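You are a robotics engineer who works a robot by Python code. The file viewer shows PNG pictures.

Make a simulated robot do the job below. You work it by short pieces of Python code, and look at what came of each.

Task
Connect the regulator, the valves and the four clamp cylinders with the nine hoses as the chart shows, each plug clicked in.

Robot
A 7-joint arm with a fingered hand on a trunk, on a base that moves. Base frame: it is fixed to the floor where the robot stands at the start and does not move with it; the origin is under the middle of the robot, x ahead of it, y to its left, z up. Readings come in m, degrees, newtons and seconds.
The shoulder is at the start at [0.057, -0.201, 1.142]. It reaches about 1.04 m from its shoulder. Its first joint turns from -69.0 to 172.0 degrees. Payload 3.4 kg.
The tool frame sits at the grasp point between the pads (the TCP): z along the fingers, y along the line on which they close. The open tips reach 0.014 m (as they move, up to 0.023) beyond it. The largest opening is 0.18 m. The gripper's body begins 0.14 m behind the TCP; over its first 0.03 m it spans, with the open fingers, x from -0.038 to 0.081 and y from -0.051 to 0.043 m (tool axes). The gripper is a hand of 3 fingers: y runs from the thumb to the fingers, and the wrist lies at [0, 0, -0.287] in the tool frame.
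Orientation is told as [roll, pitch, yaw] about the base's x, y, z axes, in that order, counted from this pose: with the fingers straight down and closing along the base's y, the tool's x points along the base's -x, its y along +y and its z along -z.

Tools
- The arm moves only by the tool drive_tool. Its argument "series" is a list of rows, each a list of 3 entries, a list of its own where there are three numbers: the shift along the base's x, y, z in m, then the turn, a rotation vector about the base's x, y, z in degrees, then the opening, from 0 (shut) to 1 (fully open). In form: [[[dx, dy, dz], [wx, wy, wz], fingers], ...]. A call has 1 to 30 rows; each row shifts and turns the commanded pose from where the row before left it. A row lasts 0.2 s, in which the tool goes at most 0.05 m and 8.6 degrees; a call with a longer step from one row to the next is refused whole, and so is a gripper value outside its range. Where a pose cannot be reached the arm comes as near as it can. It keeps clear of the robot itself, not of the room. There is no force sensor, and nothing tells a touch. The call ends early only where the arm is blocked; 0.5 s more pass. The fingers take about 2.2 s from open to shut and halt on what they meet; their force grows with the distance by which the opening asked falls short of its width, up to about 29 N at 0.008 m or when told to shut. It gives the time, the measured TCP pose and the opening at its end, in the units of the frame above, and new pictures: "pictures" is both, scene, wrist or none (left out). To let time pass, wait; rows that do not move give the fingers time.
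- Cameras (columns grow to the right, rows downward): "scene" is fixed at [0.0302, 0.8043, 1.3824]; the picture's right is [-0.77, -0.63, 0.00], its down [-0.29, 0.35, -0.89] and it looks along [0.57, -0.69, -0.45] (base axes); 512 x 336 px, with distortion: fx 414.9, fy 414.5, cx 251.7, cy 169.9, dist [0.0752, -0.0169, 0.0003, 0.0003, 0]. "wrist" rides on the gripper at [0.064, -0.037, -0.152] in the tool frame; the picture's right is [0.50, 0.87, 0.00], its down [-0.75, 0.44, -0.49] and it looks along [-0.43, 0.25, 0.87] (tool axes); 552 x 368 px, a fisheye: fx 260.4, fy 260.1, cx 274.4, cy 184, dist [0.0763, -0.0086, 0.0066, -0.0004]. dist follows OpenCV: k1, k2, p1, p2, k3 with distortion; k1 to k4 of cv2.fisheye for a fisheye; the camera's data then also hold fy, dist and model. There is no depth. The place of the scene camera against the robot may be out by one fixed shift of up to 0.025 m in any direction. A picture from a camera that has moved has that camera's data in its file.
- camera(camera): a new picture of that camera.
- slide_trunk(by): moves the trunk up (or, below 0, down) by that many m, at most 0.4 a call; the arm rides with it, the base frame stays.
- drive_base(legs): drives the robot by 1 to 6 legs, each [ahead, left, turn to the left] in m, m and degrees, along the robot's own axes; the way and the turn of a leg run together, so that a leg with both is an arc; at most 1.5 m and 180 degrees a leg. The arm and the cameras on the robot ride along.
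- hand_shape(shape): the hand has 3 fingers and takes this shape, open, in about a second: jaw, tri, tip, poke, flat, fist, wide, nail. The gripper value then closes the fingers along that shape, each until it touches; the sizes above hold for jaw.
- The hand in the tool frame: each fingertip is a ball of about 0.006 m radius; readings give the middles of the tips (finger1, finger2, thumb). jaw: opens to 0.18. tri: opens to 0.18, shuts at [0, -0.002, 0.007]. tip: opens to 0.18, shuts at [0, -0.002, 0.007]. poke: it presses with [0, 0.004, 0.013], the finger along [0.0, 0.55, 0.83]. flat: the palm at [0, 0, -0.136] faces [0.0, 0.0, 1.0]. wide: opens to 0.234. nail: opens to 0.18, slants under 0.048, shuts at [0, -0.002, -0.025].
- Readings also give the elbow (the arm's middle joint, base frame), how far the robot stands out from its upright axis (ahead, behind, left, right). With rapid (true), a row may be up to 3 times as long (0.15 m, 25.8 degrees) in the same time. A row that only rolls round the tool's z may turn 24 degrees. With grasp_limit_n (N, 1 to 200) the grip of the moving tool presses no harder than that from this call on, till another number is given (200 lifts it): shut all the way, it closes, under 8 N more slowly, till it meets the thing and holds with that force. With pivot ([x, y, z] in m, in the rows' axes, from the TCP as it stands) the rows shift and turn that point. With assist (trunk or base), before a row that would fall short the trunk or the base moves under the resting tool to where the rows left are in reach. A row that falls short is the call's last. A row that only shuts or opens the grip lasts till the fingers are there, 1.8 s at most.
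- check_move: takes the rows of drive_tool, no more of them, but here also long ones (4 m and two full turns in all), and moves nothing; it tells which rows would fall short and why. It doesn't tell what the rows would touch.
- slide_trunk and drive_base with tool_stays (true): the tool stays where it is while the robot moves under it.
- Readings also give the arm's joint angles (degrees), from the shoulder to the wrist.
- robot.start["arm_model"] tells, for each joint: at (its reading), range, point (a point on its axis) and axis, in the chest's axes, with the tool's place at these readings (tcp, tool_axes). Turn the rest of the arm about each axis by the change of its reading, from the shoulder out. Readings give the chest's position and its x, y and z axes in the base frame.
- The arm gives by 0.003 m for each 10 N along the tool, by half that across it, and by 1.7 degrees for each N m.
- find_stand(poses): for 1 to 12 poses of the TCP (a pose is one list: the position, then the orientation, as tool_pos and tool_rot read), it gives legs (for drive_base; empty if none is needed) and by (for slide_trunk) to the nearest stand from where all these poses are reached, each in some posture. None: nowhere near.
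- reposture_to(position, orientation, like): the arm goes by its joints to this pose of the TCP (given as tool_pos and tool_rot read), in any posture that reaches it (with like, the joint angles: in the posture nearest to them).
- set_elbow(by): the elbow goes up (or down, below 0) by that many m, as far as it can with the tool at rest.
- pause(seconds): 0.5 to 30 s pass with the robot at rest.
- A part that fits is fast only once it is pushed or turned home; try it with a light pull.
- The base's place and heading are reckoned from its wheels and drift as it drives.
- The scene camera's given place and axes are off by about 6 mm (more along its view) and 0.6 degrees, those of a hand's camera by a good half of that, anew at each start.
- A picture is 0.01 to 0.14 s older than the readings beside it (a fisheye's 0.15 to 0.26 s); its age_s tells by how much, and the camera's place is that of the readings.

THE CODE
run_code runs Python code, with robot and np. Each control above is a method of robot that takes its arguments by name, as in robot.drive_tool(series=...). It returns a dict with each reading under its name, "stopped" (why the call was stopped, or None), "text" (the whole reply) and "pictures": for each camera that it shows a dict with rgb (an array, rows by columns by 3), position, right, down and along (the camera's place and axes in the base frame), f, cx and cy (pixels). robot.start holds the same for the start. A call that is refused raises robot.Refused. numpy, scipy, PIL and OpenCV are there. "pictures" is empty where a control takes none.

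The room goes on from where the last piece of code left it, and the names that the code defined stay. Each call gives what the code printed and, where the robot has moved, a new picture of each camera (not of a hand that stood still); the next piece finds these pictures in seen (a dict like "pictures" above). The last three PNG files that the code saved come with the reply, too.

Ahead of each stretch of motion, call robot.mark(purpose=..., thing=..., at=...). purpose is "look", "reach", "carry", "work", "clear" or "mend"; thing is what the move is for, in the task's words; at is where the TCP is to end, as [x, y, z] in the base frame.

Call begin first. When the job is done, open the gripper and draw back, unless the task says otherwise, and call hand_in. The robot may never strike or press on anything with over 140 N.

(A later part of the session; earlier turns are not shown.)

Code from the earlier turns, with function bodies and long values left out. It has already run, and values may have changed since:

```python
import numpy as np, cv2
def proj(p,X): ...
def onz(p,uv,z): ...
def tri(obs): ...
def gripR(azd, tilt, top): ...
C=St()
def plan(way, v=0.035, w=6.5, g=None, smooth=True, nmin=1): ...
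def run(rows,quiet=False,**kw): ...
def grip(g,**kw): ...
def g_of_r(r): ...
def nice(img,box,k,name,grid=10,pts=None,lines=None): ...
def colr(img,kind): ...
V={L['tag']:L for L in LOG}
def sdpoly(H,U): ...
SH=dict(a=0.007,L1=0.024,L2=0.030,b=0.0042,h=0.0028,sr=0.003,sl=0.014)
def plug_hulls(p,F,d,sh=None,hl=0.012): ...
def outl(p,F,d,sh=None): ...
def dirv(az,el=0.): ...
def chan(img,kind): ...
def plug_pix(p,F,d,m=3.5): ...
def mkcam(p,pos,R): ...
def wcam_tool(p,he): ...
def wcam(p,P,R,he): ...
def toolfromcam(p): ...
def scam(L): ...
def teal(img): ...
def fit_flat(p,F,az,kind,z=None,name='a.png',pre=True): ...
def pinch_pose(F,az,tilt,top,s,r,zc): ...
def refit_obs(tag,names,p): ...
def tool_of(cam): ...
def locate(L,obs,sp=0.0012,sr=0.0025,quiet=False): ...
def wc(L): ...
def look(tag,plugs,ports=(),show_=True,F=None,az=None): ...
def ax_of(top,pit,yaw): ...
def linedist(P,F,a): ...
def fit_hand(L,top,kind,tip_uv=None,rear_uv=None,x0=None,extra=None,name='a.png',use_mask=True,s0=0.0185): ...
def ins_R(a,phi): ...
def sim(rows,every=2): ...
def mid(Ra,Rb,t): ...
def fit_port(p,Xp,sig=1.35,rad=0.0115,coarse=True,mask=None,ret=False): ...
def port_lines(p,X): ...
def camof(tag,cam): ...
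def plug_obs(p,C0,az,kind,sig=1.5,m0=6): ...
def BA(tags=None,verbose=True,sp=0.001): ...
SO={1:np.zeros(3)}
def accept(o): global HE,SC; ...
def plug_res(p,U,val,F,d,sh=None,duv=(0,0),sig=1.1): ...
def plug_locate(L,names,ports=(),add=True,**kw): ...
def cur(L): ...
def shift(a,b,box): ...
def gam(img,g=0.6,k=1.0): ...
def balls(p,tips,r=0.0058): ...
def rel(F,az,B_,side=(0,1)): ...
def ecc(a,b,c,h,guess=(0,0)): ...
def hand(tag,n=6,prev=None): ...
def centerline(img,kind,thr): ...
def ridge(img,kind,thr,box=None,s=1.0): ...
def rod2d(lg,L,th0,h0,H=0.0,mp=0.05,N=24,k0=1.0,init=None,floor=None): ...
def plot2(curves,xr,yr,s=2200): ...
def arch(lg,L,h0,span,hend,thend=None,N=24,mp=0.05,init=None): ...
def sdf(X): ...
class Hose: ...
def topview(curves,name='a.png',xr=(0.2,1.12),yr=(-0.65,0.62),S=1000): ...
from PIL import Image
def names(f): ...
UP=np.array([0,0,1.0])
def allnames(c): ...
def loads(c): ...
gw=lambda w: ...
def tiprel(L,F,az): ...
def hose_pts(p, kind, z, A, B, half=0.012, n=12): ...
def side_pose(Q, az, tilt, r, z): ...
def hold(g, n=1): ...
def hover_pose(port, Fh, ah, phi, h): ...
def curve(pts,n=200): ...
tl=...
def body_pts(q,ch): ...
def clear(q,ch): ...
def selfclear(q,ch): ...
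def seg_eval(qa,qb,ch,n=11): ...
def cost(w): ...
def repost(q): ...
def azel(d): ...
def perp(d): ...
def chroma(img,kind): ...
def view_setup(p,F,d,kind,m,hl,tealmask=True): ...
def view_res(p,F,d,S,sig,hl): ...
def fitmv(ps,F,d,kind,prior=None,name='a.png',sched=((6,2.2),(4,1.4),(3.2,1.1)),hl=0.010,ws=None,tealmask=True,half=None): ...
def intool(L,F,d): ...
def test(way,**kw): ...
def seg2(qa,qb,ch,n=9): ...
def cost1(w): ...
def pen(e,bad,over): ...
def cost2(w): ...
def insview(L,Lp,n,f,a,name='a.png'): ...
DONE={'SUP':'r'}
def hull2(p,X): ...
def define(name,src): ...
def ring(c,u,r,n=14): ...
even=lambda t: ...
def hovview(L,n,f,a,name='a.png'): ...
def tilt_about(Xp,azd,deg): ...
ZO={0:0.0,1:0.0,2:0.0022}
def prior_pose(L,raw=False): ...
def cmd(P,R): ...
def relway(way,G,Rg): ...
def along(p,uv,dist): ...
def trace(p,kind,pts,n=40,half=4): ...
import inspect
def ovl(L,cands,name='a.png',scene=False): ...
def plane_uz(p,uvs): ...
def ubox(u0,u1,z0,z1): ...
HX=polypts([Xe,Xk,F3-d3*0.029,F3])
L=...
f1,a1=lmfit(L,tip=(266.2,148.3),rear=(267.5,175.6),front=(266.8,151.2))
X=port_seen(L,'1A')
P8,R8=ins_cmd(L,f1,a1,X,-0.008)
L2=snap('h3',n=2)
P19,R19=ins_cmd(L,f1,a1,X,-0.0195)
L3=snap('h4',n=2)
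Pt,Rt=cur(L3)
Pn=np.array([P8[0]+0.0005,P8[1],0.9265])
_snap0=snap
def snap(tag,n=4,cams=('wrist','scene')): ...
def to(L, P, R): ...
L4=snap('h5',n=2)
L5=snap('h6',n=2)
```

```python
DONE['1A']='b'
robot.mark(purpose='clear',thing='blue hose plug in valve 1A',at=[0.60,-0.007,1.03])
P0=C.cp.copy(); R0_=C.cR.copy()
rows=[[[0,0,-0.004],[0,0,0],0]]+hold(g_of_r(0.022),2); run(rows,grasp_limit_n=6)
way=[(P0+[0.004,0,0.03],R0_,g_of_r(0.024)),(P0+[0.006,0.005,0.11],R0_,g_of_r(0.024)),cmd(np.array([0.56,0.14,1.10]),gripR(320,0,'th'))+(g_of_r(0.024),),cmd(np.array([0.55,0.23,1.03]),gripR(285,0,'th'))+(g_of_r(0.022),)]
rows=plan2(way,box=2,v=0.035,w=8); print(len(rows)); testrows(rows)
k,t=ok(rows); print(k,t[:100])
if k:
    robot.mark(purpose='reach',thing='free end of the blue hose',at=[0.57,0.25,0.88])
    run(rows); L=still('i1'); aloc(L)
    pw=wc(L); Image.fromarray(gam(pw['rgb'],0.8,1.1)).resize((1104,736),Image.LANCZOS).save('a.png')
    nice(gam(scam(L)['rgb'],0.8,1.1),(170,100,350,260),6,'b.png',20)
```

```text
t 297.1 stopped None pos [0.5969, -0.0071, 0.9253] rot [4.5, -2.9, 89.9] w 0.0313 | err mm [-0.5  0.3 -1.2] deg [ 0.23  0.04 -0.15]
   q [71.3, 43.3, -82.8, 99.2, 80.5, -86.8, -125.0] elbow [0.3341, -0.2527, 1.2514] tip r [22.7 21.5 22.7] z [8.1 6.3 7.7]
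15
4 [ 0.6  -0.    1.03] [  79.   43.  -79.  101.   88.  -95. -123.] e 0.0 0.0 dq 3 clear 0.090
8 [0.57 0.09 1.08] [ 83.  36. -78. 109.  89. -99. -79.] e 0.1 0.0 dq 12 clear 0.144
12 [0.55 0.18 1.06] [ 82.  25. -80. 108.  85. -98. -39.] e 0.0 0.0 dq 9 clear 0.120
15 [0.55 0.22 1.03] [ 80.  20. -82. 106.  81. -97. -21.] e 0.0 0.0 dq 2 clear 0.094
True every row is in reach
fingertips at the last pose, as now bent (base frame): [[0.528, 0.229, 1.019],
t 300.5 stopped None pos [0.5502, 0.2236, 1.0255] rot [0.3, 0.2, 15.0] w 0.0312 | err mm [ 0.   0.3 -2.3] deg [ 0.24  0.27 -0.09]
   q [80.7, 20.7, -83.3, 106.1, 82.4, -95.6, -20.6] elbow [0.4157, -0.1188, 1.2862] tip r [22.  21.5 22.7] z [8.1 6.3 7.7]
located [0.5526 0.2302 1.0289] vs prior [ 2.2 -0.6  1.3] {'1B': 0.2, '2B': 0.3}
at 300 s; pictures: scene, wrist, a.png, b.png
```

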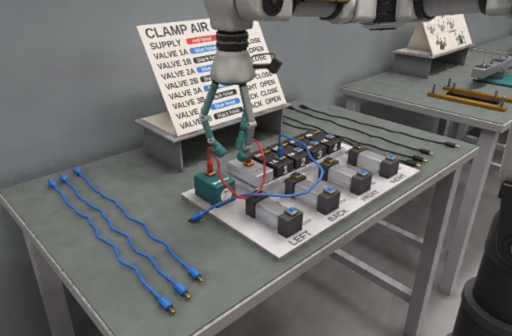

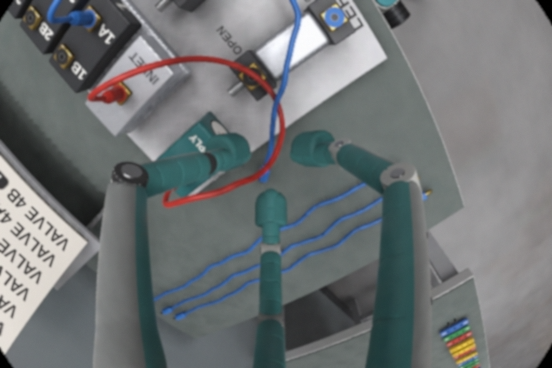

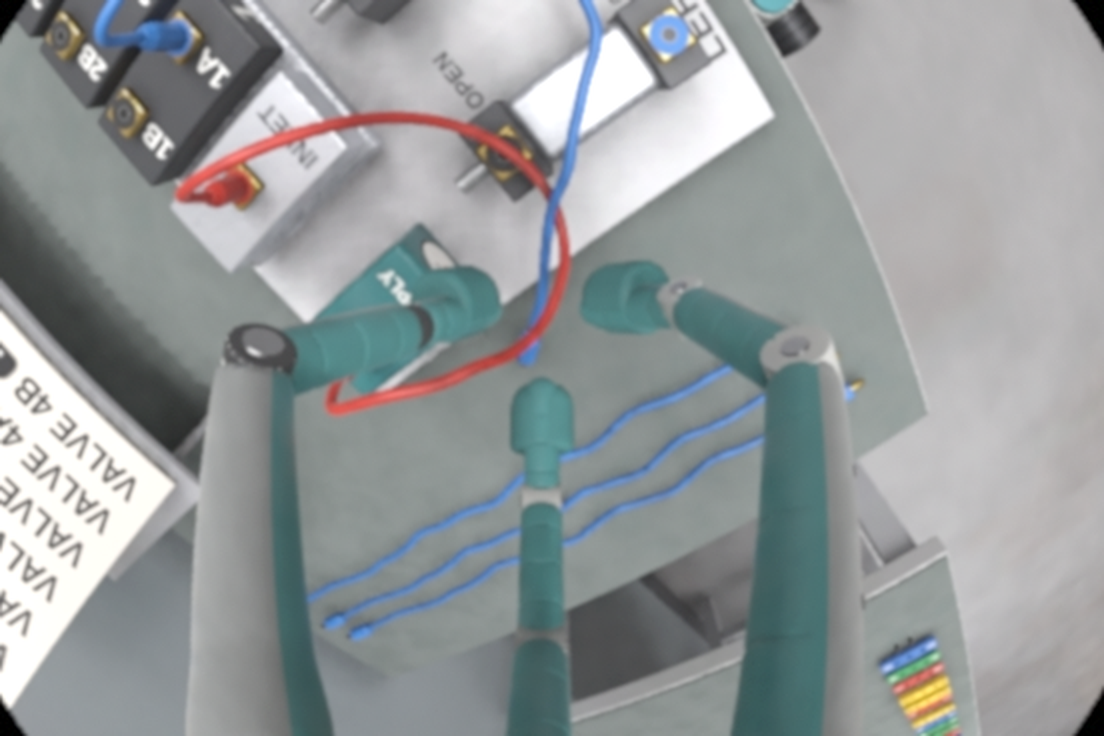

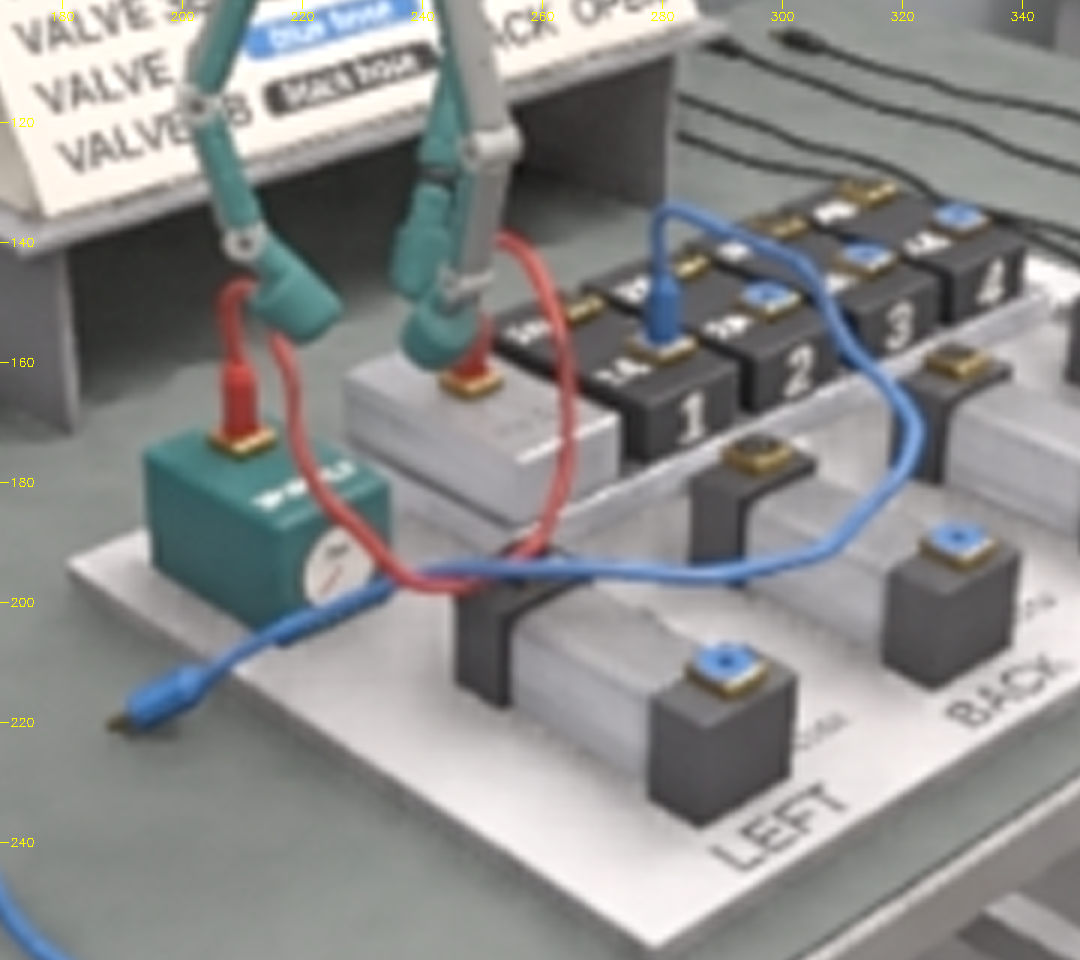

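```python
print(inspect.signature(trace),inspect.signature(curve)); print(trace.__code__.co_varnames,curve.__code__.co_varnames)
ps=scam(L)
define('match3','''
def match3(pa,A,pb,B,n=60):
    # A: points of a curve in camera pa; B: polyline of the same curve in camera pb; gives 3D points
    B=polypts(np.array(B,float),n); out=[]
    for uv in A:
        D=np.linspace(0.08,1.2,2500); X=np.array(along(pa,uv,1.0))-pa['position']; X=pa['position']+D[:,None]*X
        X=X[(X[:,2]>0.6)&(X[:,2]<1.3)]; U=proj(pb,X); d=np.linalg.norm(U[:,None]-B[None],axis=2).min(1); i=d.argmin(); out.append(np.r_[X[i],d[i]])
    return np.array(out)
''')
Bs=[(189,220.5),(203,213.5),(215,205),(233,198),(243,194.5),(262,194),(285,195.5),(297,194),(308,191),(319,180),(322,171),(310,156),(303,143),(290,137),(282,134.5)]
Aw=[(264,180),(268,160),(272,135),(275,112),(284,88),(287,65),(293,40),(298,18),(294,3)]
XB=match3(pw,Aw,ps,Bs); print(XB.round(3)); print(np.r_[0,np.cumsum(np.linalg.norm(np.diff(XB[:,:3],axis=0),axis=1))].round(3))
Rs_=[(208,152),(214,150),(218,165),(219,176),(226,185),(237,195.5),(245,197.5),(255,194),(262,185),(264.5,172),(263,152),(258,142),(252,139)]
XR=match3(pw,[(168,203),(215,192),(262,172),(279,148),(283,122),(274,95),(255,74),(225,62),(190,59),(140,69),(100,88)],ps,Rs_); print(XR.round(3))
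print('tip on table',onz(ps,(188.5,220.7),0.848))
```

```text
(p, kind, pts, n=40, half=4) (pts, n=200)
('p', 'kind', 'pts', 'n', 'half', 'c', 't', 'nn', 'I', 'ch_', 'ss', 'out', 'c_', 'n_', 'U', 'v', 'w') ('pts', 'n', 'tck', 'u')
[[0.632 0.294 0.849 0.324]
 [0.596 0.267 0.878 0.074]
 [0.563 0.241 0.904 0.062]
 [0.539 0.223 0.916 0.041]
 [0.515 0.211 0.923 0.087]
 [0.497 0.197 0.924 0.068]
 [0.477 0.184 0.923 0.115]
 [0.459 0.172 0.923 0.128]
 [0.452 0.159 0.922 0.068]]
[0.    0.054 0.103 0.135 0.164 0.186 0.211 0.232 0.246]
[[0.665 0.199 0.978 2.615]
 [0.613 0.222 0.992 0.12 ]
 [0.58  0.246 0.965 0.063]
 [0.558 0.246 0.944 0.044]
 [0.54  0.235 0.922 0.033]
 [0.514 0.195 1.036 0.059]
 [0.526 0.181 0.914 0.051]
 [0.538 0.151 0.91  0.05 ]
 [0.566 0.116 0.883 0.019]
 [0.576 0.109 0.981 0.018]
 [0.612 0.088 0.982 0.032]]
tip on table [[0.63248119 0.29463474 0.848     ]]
at 300 s; pictures: none, as the robot has not moved
```

```python
G=np.array([0.493,0.1945,0.924]); Rp=gripR(186,0,'th')
way=[cmd(np.array([0.52,0.215,1.02]),gripR(240,0,'th'))+(g_of_r(0.02),),cmd(G+UP*0.032,Rp)+(g_of_r(0.018),)]
robot.mark(purpose='mend',thing='blue hose',at=cmd(G+UP*0.006,Rp)[0].round(3).tolist())
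rows=plan2(way,box=2,v=0.03,w=8.4)+hold(g_of_r(0.018),1); k,t=ok(rows); print(len(rows),k,t[:100])
if k:
    run(rows); L=still('i2'); aloc(L); pw=wc(L); ps2=scam2(L)
    nice(gam(pw['rgb'],0.8,1.1),(160,40,400,260),4,'a.png',20,lines=[(proj(pw,XB[:,:3]),(255,255,0))])
    nice(gam(ps2['rgb'],0.8,1.1),(210,150,330,230),8,'b.png',10,lines=[(proj(ps2,XB[:,:3]),(255,255,0))])
```

```text
15 True every row is in reach
fingertips at the last pose, as now bent (base frame): [[0.502, 0.207, 0.945],
t 303.7 stopped None pos [0.4918, 0.1873, 0.9532] rot [0.0, 0.1, -84.2] w 0.0234 | err mm [-1.5 -0.4 -0.6] deg [ 0.1   0.01 -0.29]
   q [68.3, 27.8, -83.0, 118.1, 71.1, -95.8, 82.2] elbow [0.38, -0.1603, 1.2156] tip r [18.7 18.7 18.8] z [6.4 7.6 8.2]
located [0.4948 0.1923 0.9549] vs prior [ 3.  -2.1  0.1] {'LC': 0.3, 'BO': 0.2, 'FC': 0.4}
cap shift [-0.06 -0.19] rms 0.23
at 304 s; pictures: scene, wrist, a.png, b.png
```

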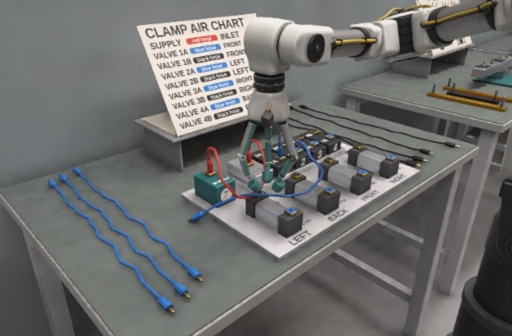

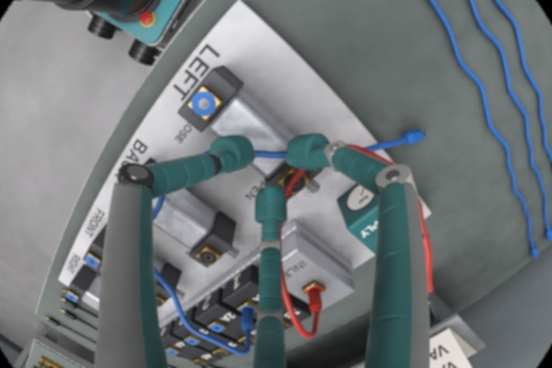

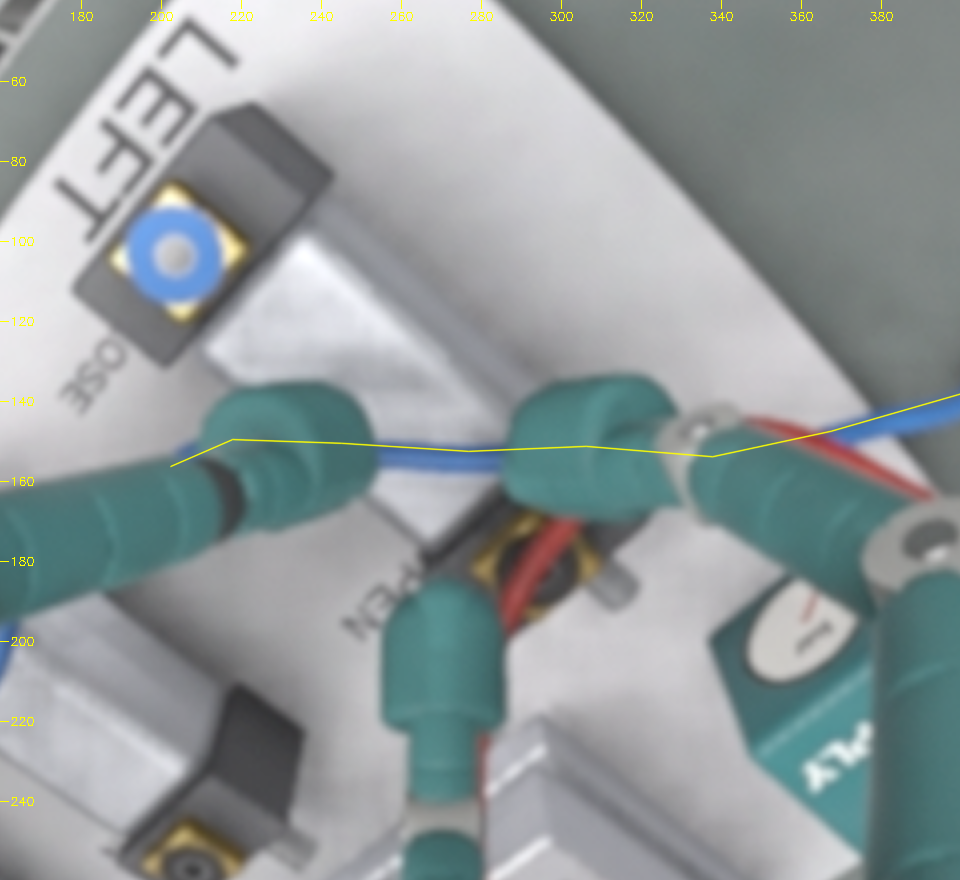

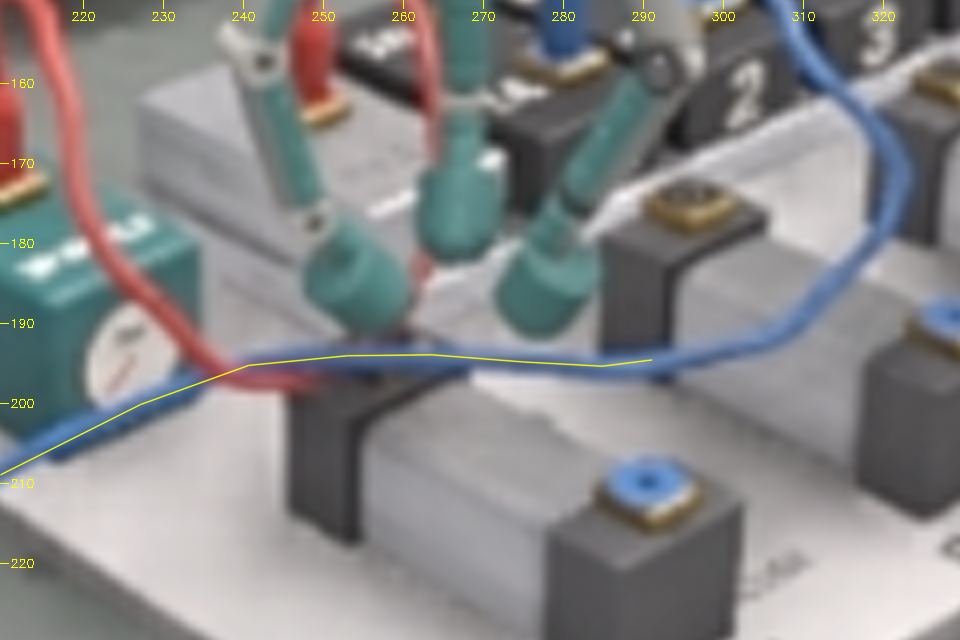

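```python
pw1=wc(V['i1'])
m1=match3(pw,[(258,154),(270,154.7),(282,155)],pw1,Aw); m2=match3(pw,[(258,154),(270,154.7),(282,155)],ps2,Bs); print(m1.round(4),m2.round(4))
G=(m1[1,:3]+m2[1,:3])/2; print(G)
Pc,Rc=to(L,G+UP*(0.007-0.0012),Rp)
if mv([(Pc,Rc,g_of_r(0.017))],v=0.012,settle=0):
    run(hold(gw(0.002),3),grasp_limit_n=4); print(spiral())
    L=snap('i3',n=2); pw=wc(L)
    nice(gam(pw['rgb'],0.7,1.2),(220,120,330,220),7,'a.png',10)
    nice(gam(scam(L)['rgb'],0.8,1.1),(235,165,300,215),12,'b.png',10)
```

```text
[[0.4855 0.189  0.9284 0.0316]
 [0.4932 0.1938 0.9283 0.0587]
 [0.5005 0.1989 0.9285 0.0903]] [[0.487  0.1862 0.921  0.089 ]
 [0.4949 0.1912 0.9209 0.0413]
 [0.5026 0.1966 0.9211 0.0997]]
[0.49403108 0.19248294 0.9245971 ]
t 304.8 stopped None pos [0.4918, 0.1869, 0.9302] rot [0.0, 0.1, -84.2] w 0.0206 | err mm [-0.7 -1.   0.9] deg [0.27 0.04 0.01]
   q [66.5, 27.6, -84.4, 116.6, 68.5, -94.2, 81.2] elbow [0.3769, -0.1605, 1.2041] tip r [17.3 19.1 17. ] z [7.  7.4 8.1]
t 306.2 stopped None pos [0.4917, 0.187, 0.9302] rot [0.0, 0.1, -84.2] w 0.0 | err mm [-0.8 -0.9  0.9] deg [0.27 0.04 0.01]
   q [66.5, 27.6, -84.4, 116.7, 68.5, -94.1, 81.2] elbow [0.3769, -0.1605, 1.2041] tip r [ 5.9 11.   4.4] z [9.8 8.8 8.7]
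tips r [ 5.9 11.   4.4] az off [ 4. -3.  8.]
at 306 s; pictures: scene, wrist, a.png, b.png
```

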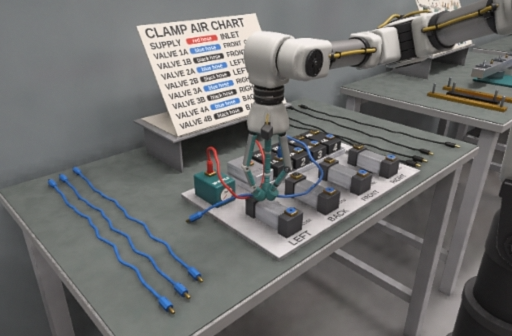

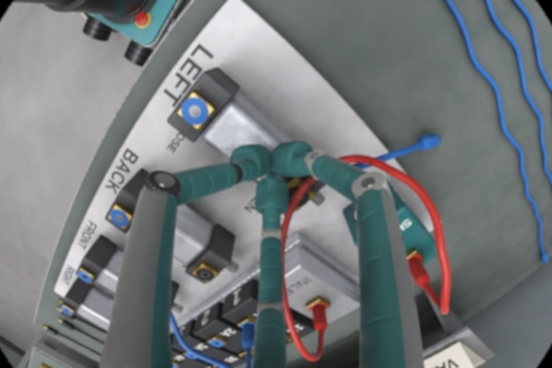

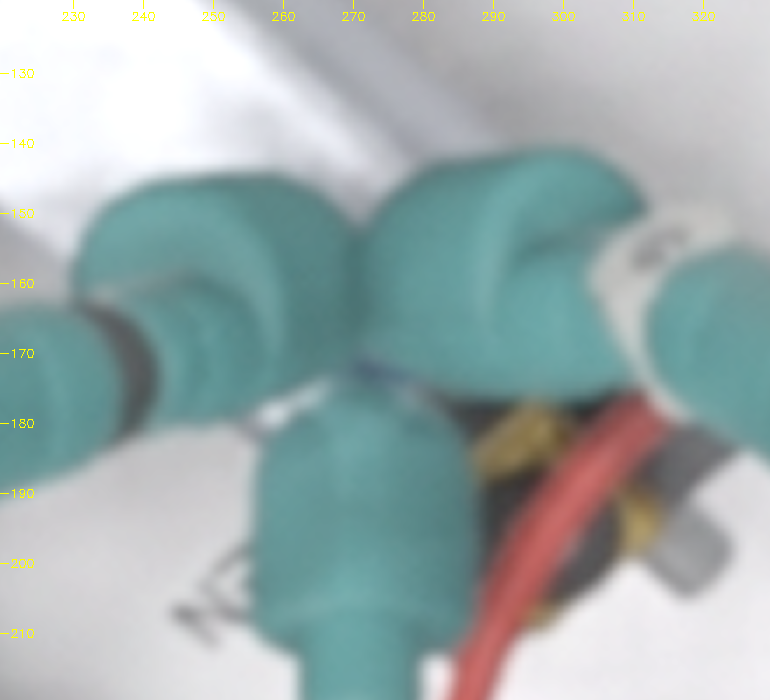

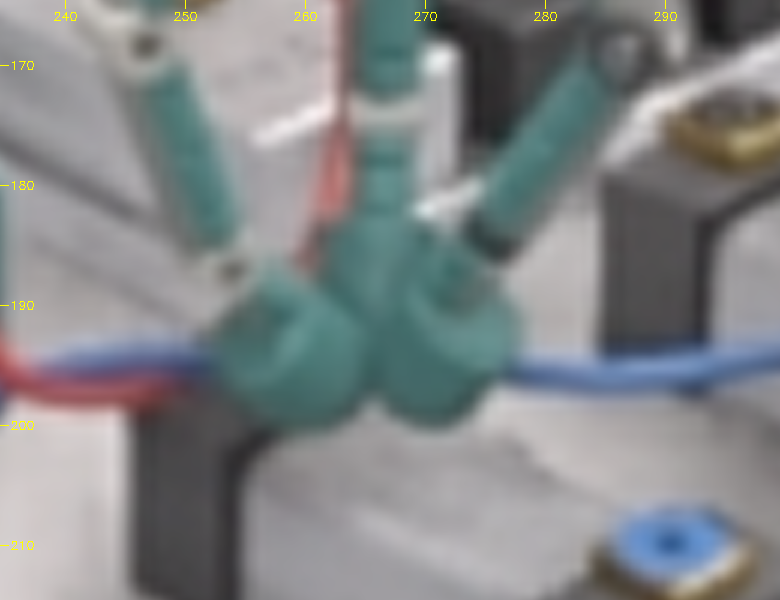

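```python
g=C.g
way=[cmd(np.array([0.425,0.143,0.965]),gripR(186,0,'th'))+(g,),cmd(np.array([0.365,0.08,1.025]),gripR(203,0,'th'))+(g,)]
rows=plan2(way,box=3,v=0.022); testrows(rows,2); k,t=ok(rows); print(len(rows),k,t[:100])
if k:
    run(rows); print(spiral())
```

```text
2 [0.48 0.18 0.93] [ 66.  29. -84. 119.  69. -95.  82.] e 0.0 0.0 dq 2 clear 0.002
4 [0.45 0.16 0.95] [ 66.  34. -84. 127.  70. -96.  85.] e 0.0 0.0 dq 4 clear 0.017
6 [0.42 0.13 0.97] [ 67.  38. -83. 134.  72. -97.  85.] e 0.0 0.0 dq 4 clear 0.046
8 [0.4  0.11 0.99] [ 68.  44. -81. 141.  75. -98.  81.] e 0.0 0.0 dq 3 clear 0.061
9 [0.38 0.09 1.  ] [  62.   44.  -72.  144.   76. -104.   77.] e 9.7 0.0 dq 9 clear 0.072
10 [0.37 0.08 1.01] [  51.   41.  -59.  144.   76. -115.   71.] e 7825.2 1.3 dq 13 clear 0.082
11 [0.37 0.08 1.02] [  52.   42.  -58.  144.   79. -115.   70.] e 12540.5 2.2 dq 2 clear 0.087
12 [0.37 0.07 1.02] [  52.   42.  -58.  144.   79. -115.   69.] e 14066.9 2.4 dq 1 clear 0.089
12 False would fall short: row 10, 11, 12 (row 10: joint 4, 6 at its end (1 is at the shoulder); short by 0.0
at 306 s; pictures: scene, wrist
```

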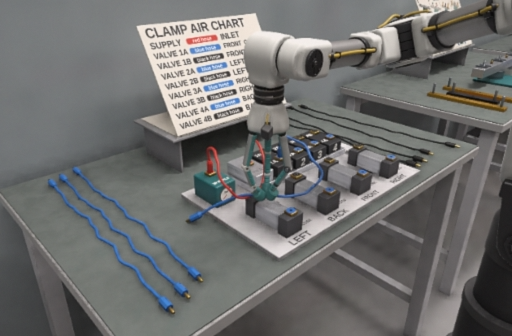

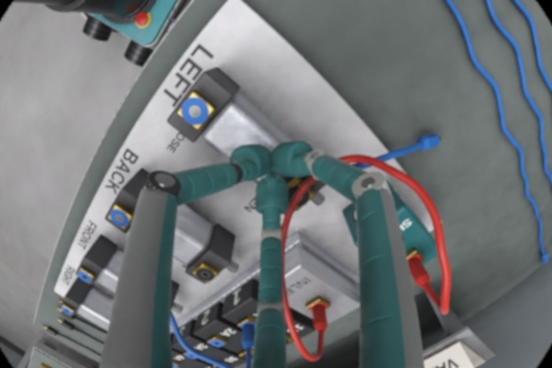

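```python
define('ride','''
def ride(r):
    # after a move of base or trunk: the command rides along with the reading
    e=C.p-C.cp; Q=C.R@C.cR.T; take(r); C.cp=C.p-e; C.cR=Q.T@C.R; show(); print([l for l in r['text'].split(chr(10)) if l.startswith(('trunk','robot x','chest pos'))])
''')
way=[cmd(np.array([0.42,0.12,0.97]),gripR(192,0,'th'))+(g,)]
if mv(way,v=0.025,settle=0):
    ride(robot.drive_base(legs=[[-0.055,0,0]]))
    ride(robot.slide_trunk(by=0.05)); print(spiral())
    L=snap('i4',n=2); aloc(L)
    Image.fromarray(gam(wc(L)['rgb'],0.8,1.1)).resize((1104,736),Image.LANCZOS).save('a.png')
    nice(gam(scam(L)['rgb'],0.8,1.1),(190,100,370,260),6,'b.png',20)
```

```text
t 308.1 stopped None pos [0.4191, 0.1116, 0.9681] rot [-0.3, 0.3, -78.2] w 0.0 | err mm [-1.3 -1.5  0.3] deg [ 0.23  0.36 -0.29]
   q [66.4, 41.6, -82.0, 135.9, 72.0, -96.9, 80.1] elbow [0.333, -0.2418, 1.2248] tip r [5.9 9.9 4.4] z [9.8 9.5 8.7]
t 309.5 stopped None pos [0.3627, 0.1103, 0.9682] rot [0.0, 0.2, -77.9] w 0.0 | err mm [-1.3 -1.5  0.3] deg [ 0.23  0.36 -0.29]
   q [66.4, 41.6, -82.1, 136.1, 71.7, -97.0, 79.8] elbow [0.276, -0.2428, 1.2242] tip r [5.9 9.9 4.4] z [9.8 9.5 8.7]
['trunk travel left (down, up): [-0.45, 0.092]', 'robot x, y, heading: [-0.0284, 0.1936, -0.3]', 'chest position: [-0.0252, 0.1857, 1.3438]']
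t 310.9 stopped None pos [0.3641, 0.1114, 1.0176] rot [0.0, 0.3, -77.9] w 0.0 | err mm [-1.3 -1.5  0.3] deg [ 0.23  0.36 -0.29]
   q [55.6, 39.0, -71.1, 135.6, 68.2, -105.4, 76.8] elbow [0.2598, -0.2272, 1.2225] tip r [5.9 9.9 4.4] z [9.8 9.5 8.7]
['trunk travel left (down, up): [-0.5, 0.042]', 'robot x, y, heading: [-0.0282, 0.1936, -0.3]', 'chest position: [-0.0252, 0.1863, 1.3943]']
tips r [5.9 9.9 4.4] az off [ 4. -5.  8.]
located [0.3666 0.1167 1.0179] vs prior [ 2.5 -1.9 -2.1] {'LC': 0.3, 'LO': 0.3, 'BO': 0.2, 'FC': 0.1, 'FO': 0.2, 'RO': 0.6, '1B': 0.8, '2A': 0.2, '2B': 0.2}
at 311 s; pictures: scene, wrist, a.png, b.png
```

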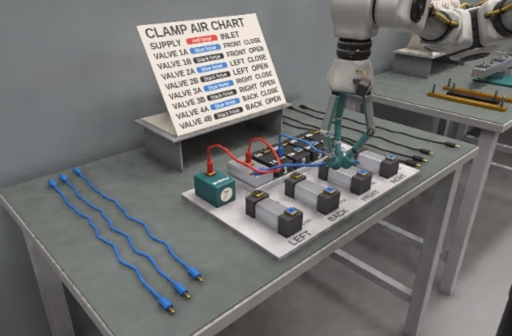

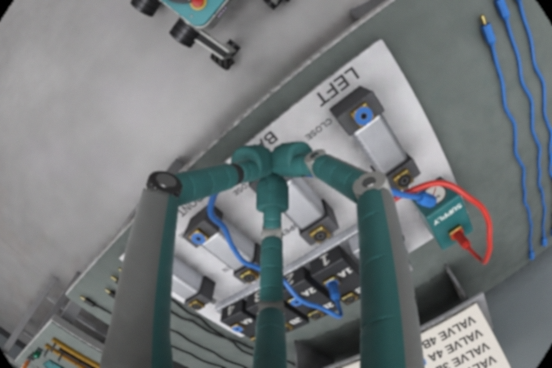

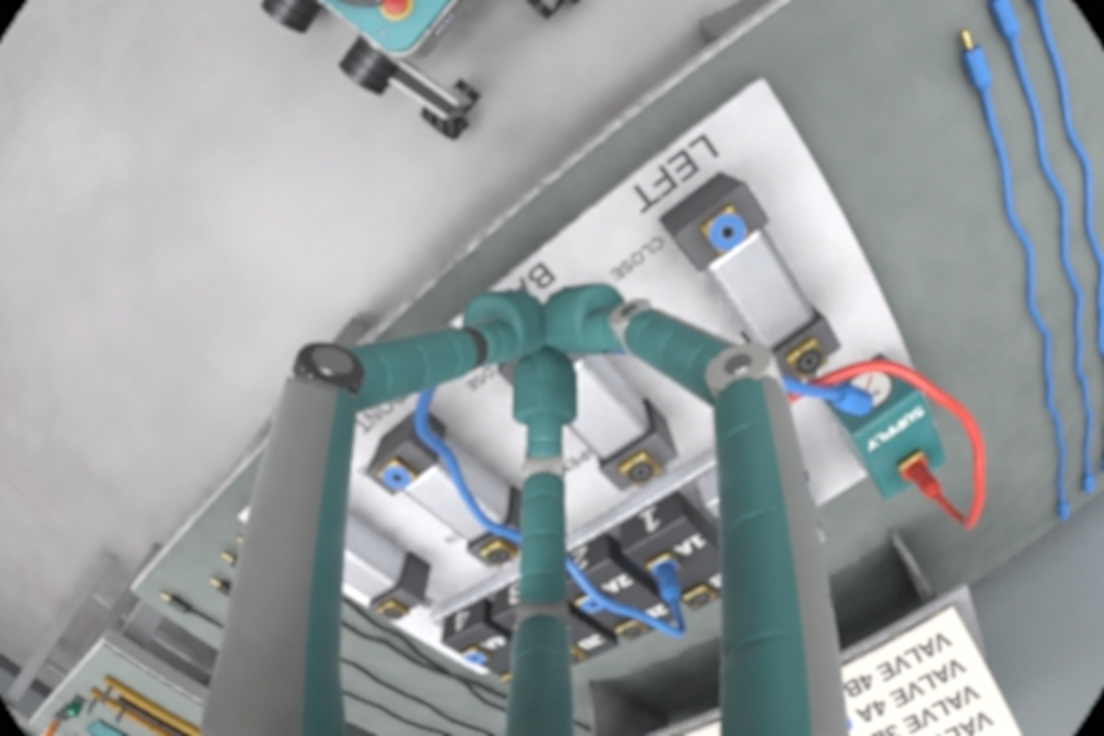

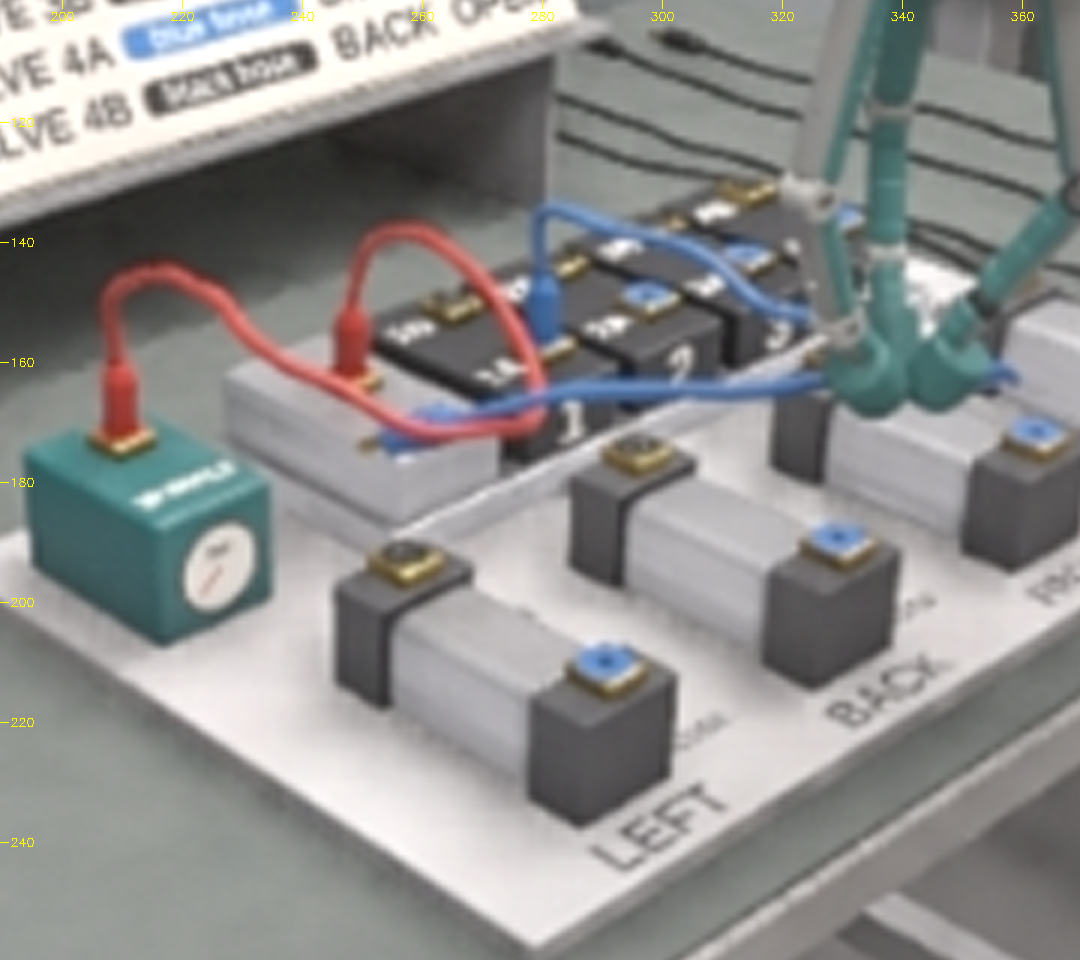

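```python
SO[2]=SO[2]+np.array([0.0015,-0.0015,0]); ZO[2]=0.0012
for ln,x in ((0,0.312),(6,0.312),(10,0.312),(12,0.32)):
    way=[cmd(np.array([x,0.11,1.065]),tl(gripR(200,0,'th'),200,ln))+(g,)]
    k,t=ok(plan(way,v=0.018)); print(ln,k,t[:120])
    if k: break
if k and mv(way,v=0.018,settle=0):
    print(spiral()); L=snap('i5',n=1)
    nice(gam(scam(L)['rgb'],0.8,1.1),(190,80,390,260),5,'b.png',20)
```

```text
0 False would fall short: row 5, 6 (row 5: joint 4, 6 at its end (1 is at the shoulder); short by 0.008 m and 1.0 degrees; anoth
6 True every row is in reach
fingertips at the last pose, as now bent (base frame): [[0.309, 0.109, 1.055], [0.316, 0.097, 1.05
t 313.6 stopped None pos [0.307, 0.1018, 1.065] rot [-6.5, 0.0, -69.8] w 0.0 | err mm [-3.9 -2.6  1.2] deg [-0.17  0.47  0.11]
   q [73.5, 41.9, -80.6, 141.6, 87.1, -100.0, 78.7] elbow [0.2864, -0.246, 1.3115] tip r [5.9 9.9 2.4] z [9.8 9.5 9.7]
tips r [5.9 9.9 2.4] az off [ 4. -5. -2.]
at 314 s; pictures: scene, wrist, b.png
```

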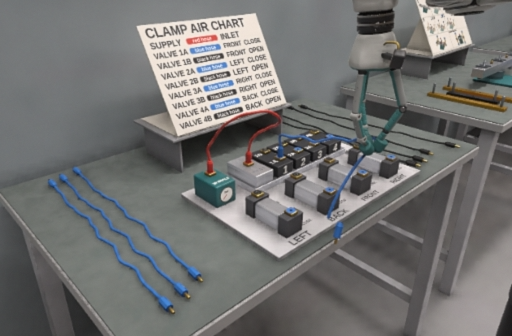

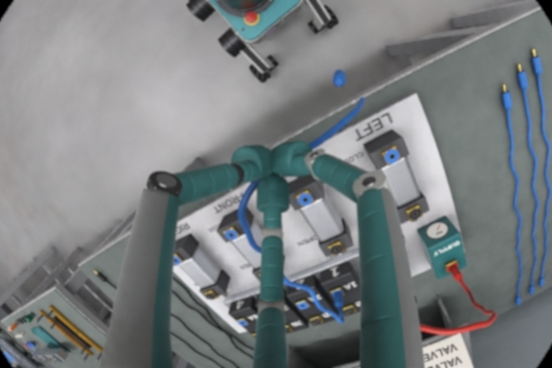

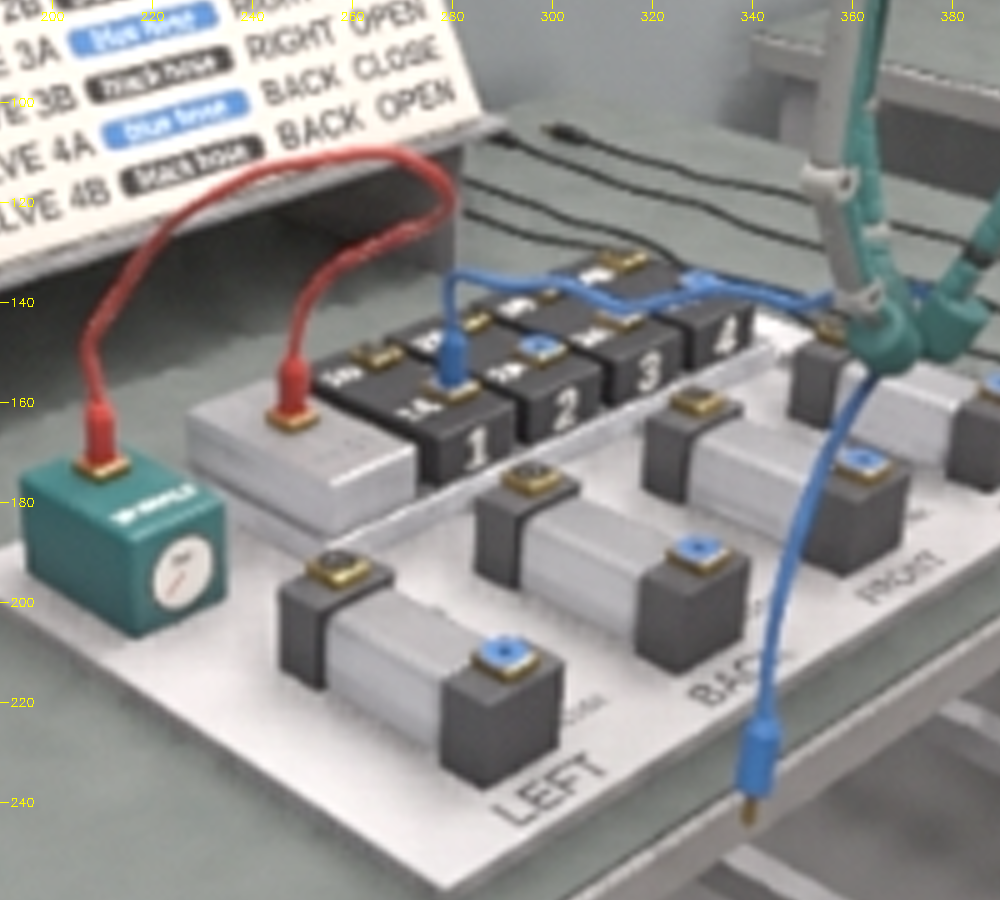

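```python
way=[cmd(np.array([0.33,0.12,1.02]),tl(gripR(250,0,'th'),190,6))+(g,),cmd(np.array([0.355,0.125,0.95]),tl(gripR(272,0,'th'),180,4))+(g,),cmd(np.array([0.385,0.125,0.895]),gripR(275,0,'th'))+(g,)]
rows=plan2(way,box=3,v=0.025); k,t=ok(rows); print(len(rows),k,t[:120]); print([c[1] for c in pathclear(rows,HX)], fclear(np.array([0.385,0.125,0.895]),gripR(275,0,'th'),0.018))
if k:
    robot.mark(purpose='carry',thing='free end of the blue hose',at=way[-1][0].round(3).tolist())
    run(rows); L=still('i6'); print(spiral())
    nice(gam(scam(L)['rgb'],0.8,1.1),(250,120,420,310),5,'b.png',20)
```

```text
15 True every row is in reach
fingertips at the last pose, as now bent (base frame): [[0.377, 0.121, 0.885], [0.39, 0.125, 0.885
[170, 169, 165, 159, 152, 145, 138, 131, 119, 101, 81, 60, 40, 22, 12, 9] 0.004456260916334991
t 320.8 stopped None pos [0.3809, 0.1185, 0.8936] rot [0.0, 0.0, 5.0] w 0.0 | err mm [-3.  -1.  -0.2] deg [-0.   -0.   -0.09]
   q [62.4, 38.2, -96.7, 123.3, 58.4, -83.1, -6.8] elbow [0.272, -0.2258, 1.2434] tip r [5.6 9.9 2.4] z [8.5 9.5 9.7]
still moving
tips r [5.6 9.9 2.4] az off [13. -5. -2.]
at 322 s; pictures: scene, wrist, b.png
```

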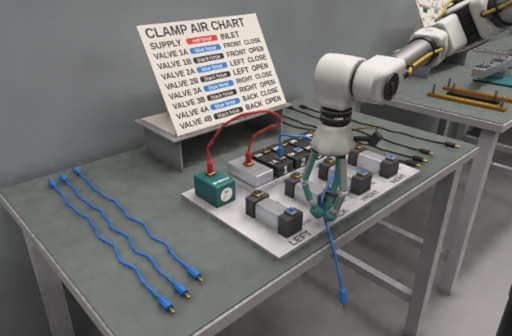

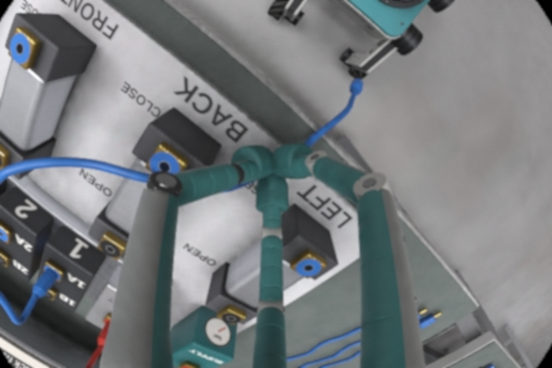

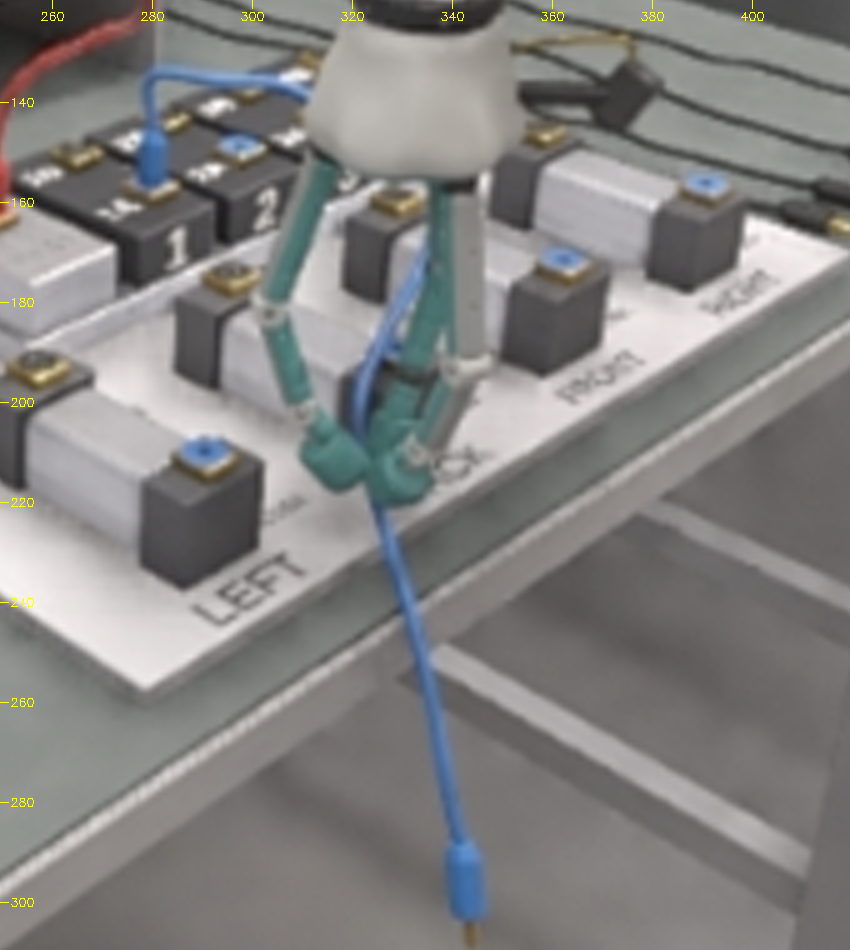

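```python
robot.mark(purpose='reach',thing='second plug of the blue hose',at=[0.27,0.15,0.78])
run(hold(g_of_r(0.016),1))
way=[(C.cp+UP*0.045,C.cR,g_of_r(0.02)),cmd(np.array([0.32,0.14,0.94]),tl(gripR(225,0,'th'),180,5))+(g_of_r(0.024),),cmd(np.array([0.262,0.155,0.875]),tl(gripR(172,0,'th'),172,6))+(g_of_r(0.026),)]
rows=plan2(way,box=2,v=0.025,w=8.4); k,t=ok(rows); print(len(rows),k,t[:120])
if k:
    run(rows); L=still('j1',tries=12); aloc(L); pw=wc(L); ps2=scam2(L)
    nice(gam(pw['rgb'],0.7,1.2),(200,90,380,270),5,'a.png',10)
    nice(gam(ps2['rgb'],0.8,1.1),(290,190,410,330),7,'b.png',10)
```

```text
t 323.7 stopped None pos [0.3811, 0.1185, 0.8939] rot [0.0, -0.1, 5.0] w 0.022 | err mm [-2.8 -1.   0.1] deg [ 0.01 -0.1  -0.09]
   q [62.4, 38.3, -96.7, 123.4, 58.3, -83.1, -6.8] elbow [0.272, -0.2258, 1.2434] tip r [16.  16.2 19.2] z [7.5 6.9 6.4]
17 True every row is in reach
fingertips at the last pose, as now bent (base frame): [[0.268, 0.161, 0.865], [0.264, 0.133, 0.86
t 327.8 stopped None pos [0.2601, 0.1474, 0.8757] rot [-6.3, -0.1, -98.1] w 0.0393 | err mm [-0.7 -1.9  1.9] deg [-0.06  0.31 -0.19]
   q [43.7, 36.3, -88.0, 132.4, 51.3, -94.5, 101.7] elbow [0.2191, -0.2115, 1.1563] tip r [25.3 26.2 25.8] z [7.1 7.6 7.2]
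still moving
located [0.2612 0.1541 0.8756] vs prior [0.2 0.4 0.2] {'LC': 0.0}
cap shift [-1.57 -1.52] rms 0.27
at 331 s; pictures: scene, wrist, a.png, b.png
```

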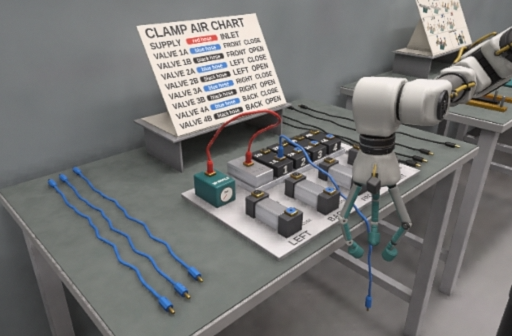

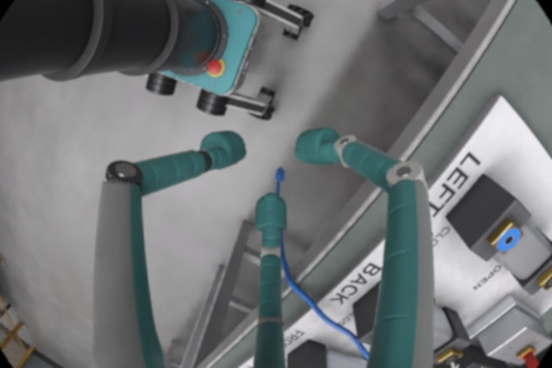

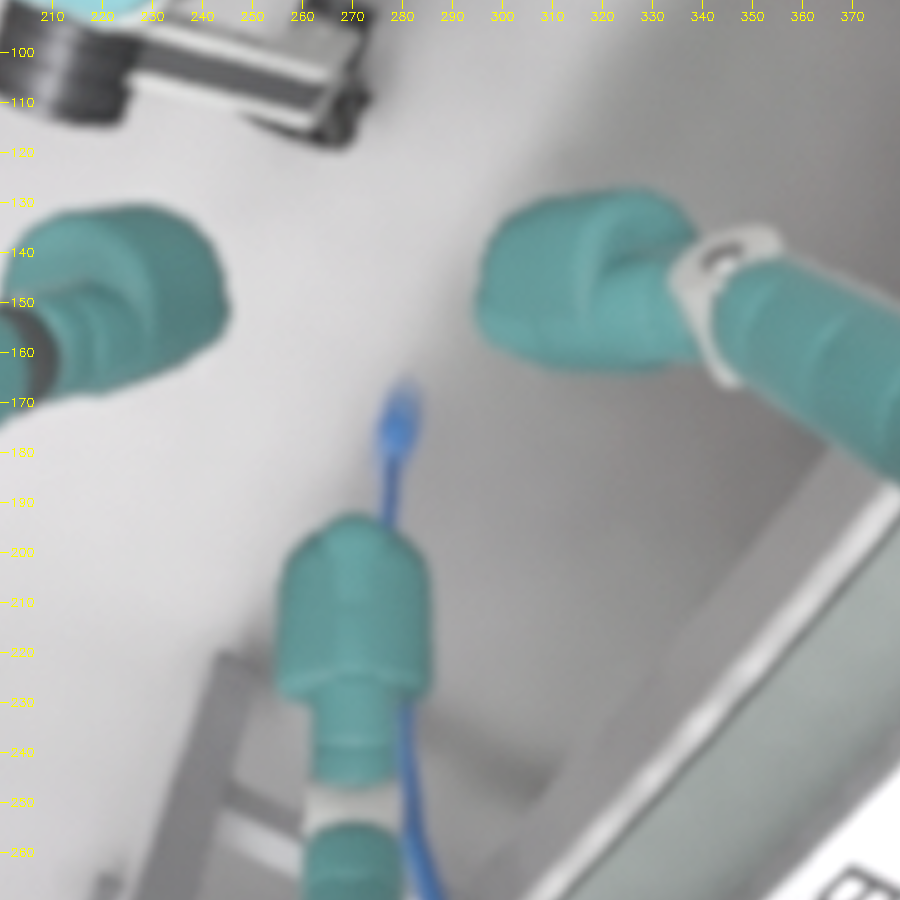

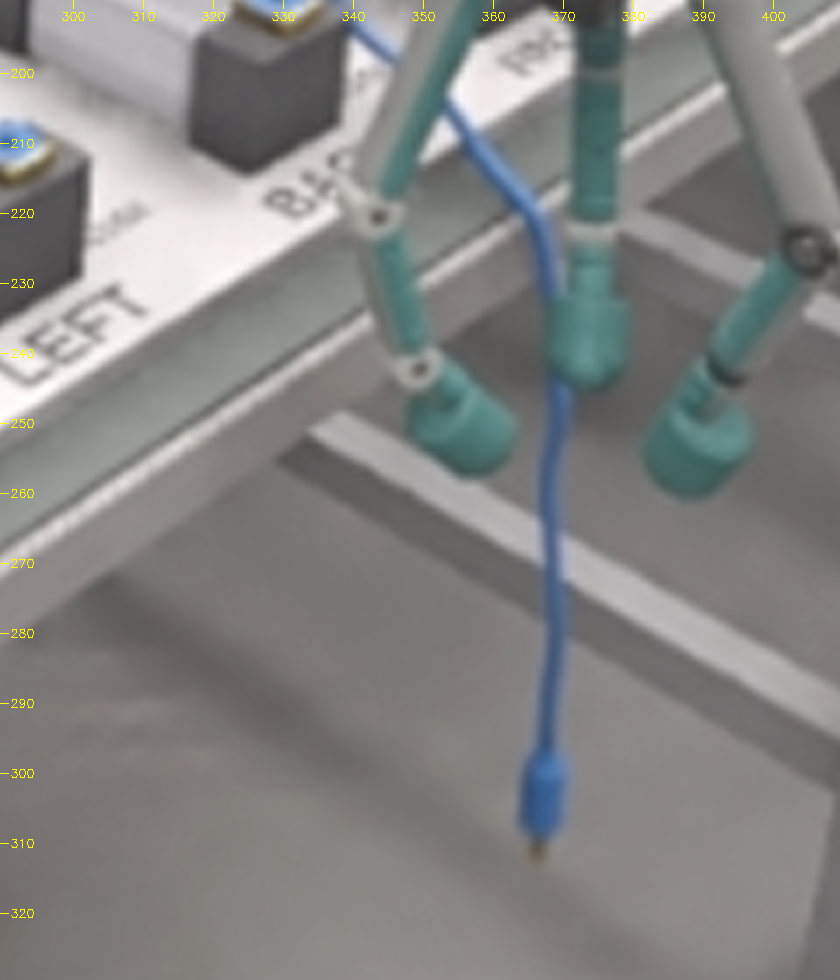

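```python
define('track','''
def blob(p,uv,kind,h=14):
    i,j=int(uv[0]),int(uv[1]); I=p['rgb'][max(j-h,0):j+h+1,max(i-h,0):i+h+1].astype(np.float32)
    m=np.clip((I[...,2]-I[...,1])/(I.mean(2)+20)-0.08,0,None) if kind=='b' else np.clip(np.median(I.mean(2))*0.7-I.mean(2),0,None)
    m=cv2.GaussianBlur(m,(0,0),2.0); m=np.clip(m-0.6*m.max(),0,None); Y,X=np.mgrid[:m.shape[0],:m.shape[1]]
    return np.array([(X*m).sum()/m.sum()+max(i-h,0),(Y*m).sum()/m.sum()+max(j-h,0)])
def track(uw,us,kind,n=8):
    W=[];S=[]
    for k in range(n):
        W.append(blob(robot.camera(camera='wrist')['pictures']['wrist'],uw,kind)); S.append(blob(robot.camera(camera='scene')['pictures']['scene'],us,kind,10))
    W=np.array(W);S=np.array(S); print('wrist',W.mean(0).round(1),'range',np.ptp(W,axis=0).round(1),'scene',S.mean(0).round(1),'range',np.ptp(S,axis=0).round(1)); return W,S
''')
W_,S_=track((279,174),(367,303),'b')
print(tri([(pw,W_.mean(0)),(ps2,S_.mean(0))]))
```

```text
WARNING overwriting ['blob']
wrist [278.2 176.2] range [0.1 0.1] scene [367.3 302.3] range [0.  0.1]
(array([0.29072759, 0.04034815, 0.62294337]), [array([-0.3,  0. ]), array([-0.2, -0. ])])
at 332 s; pictures: none, as the robot has not moved
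```

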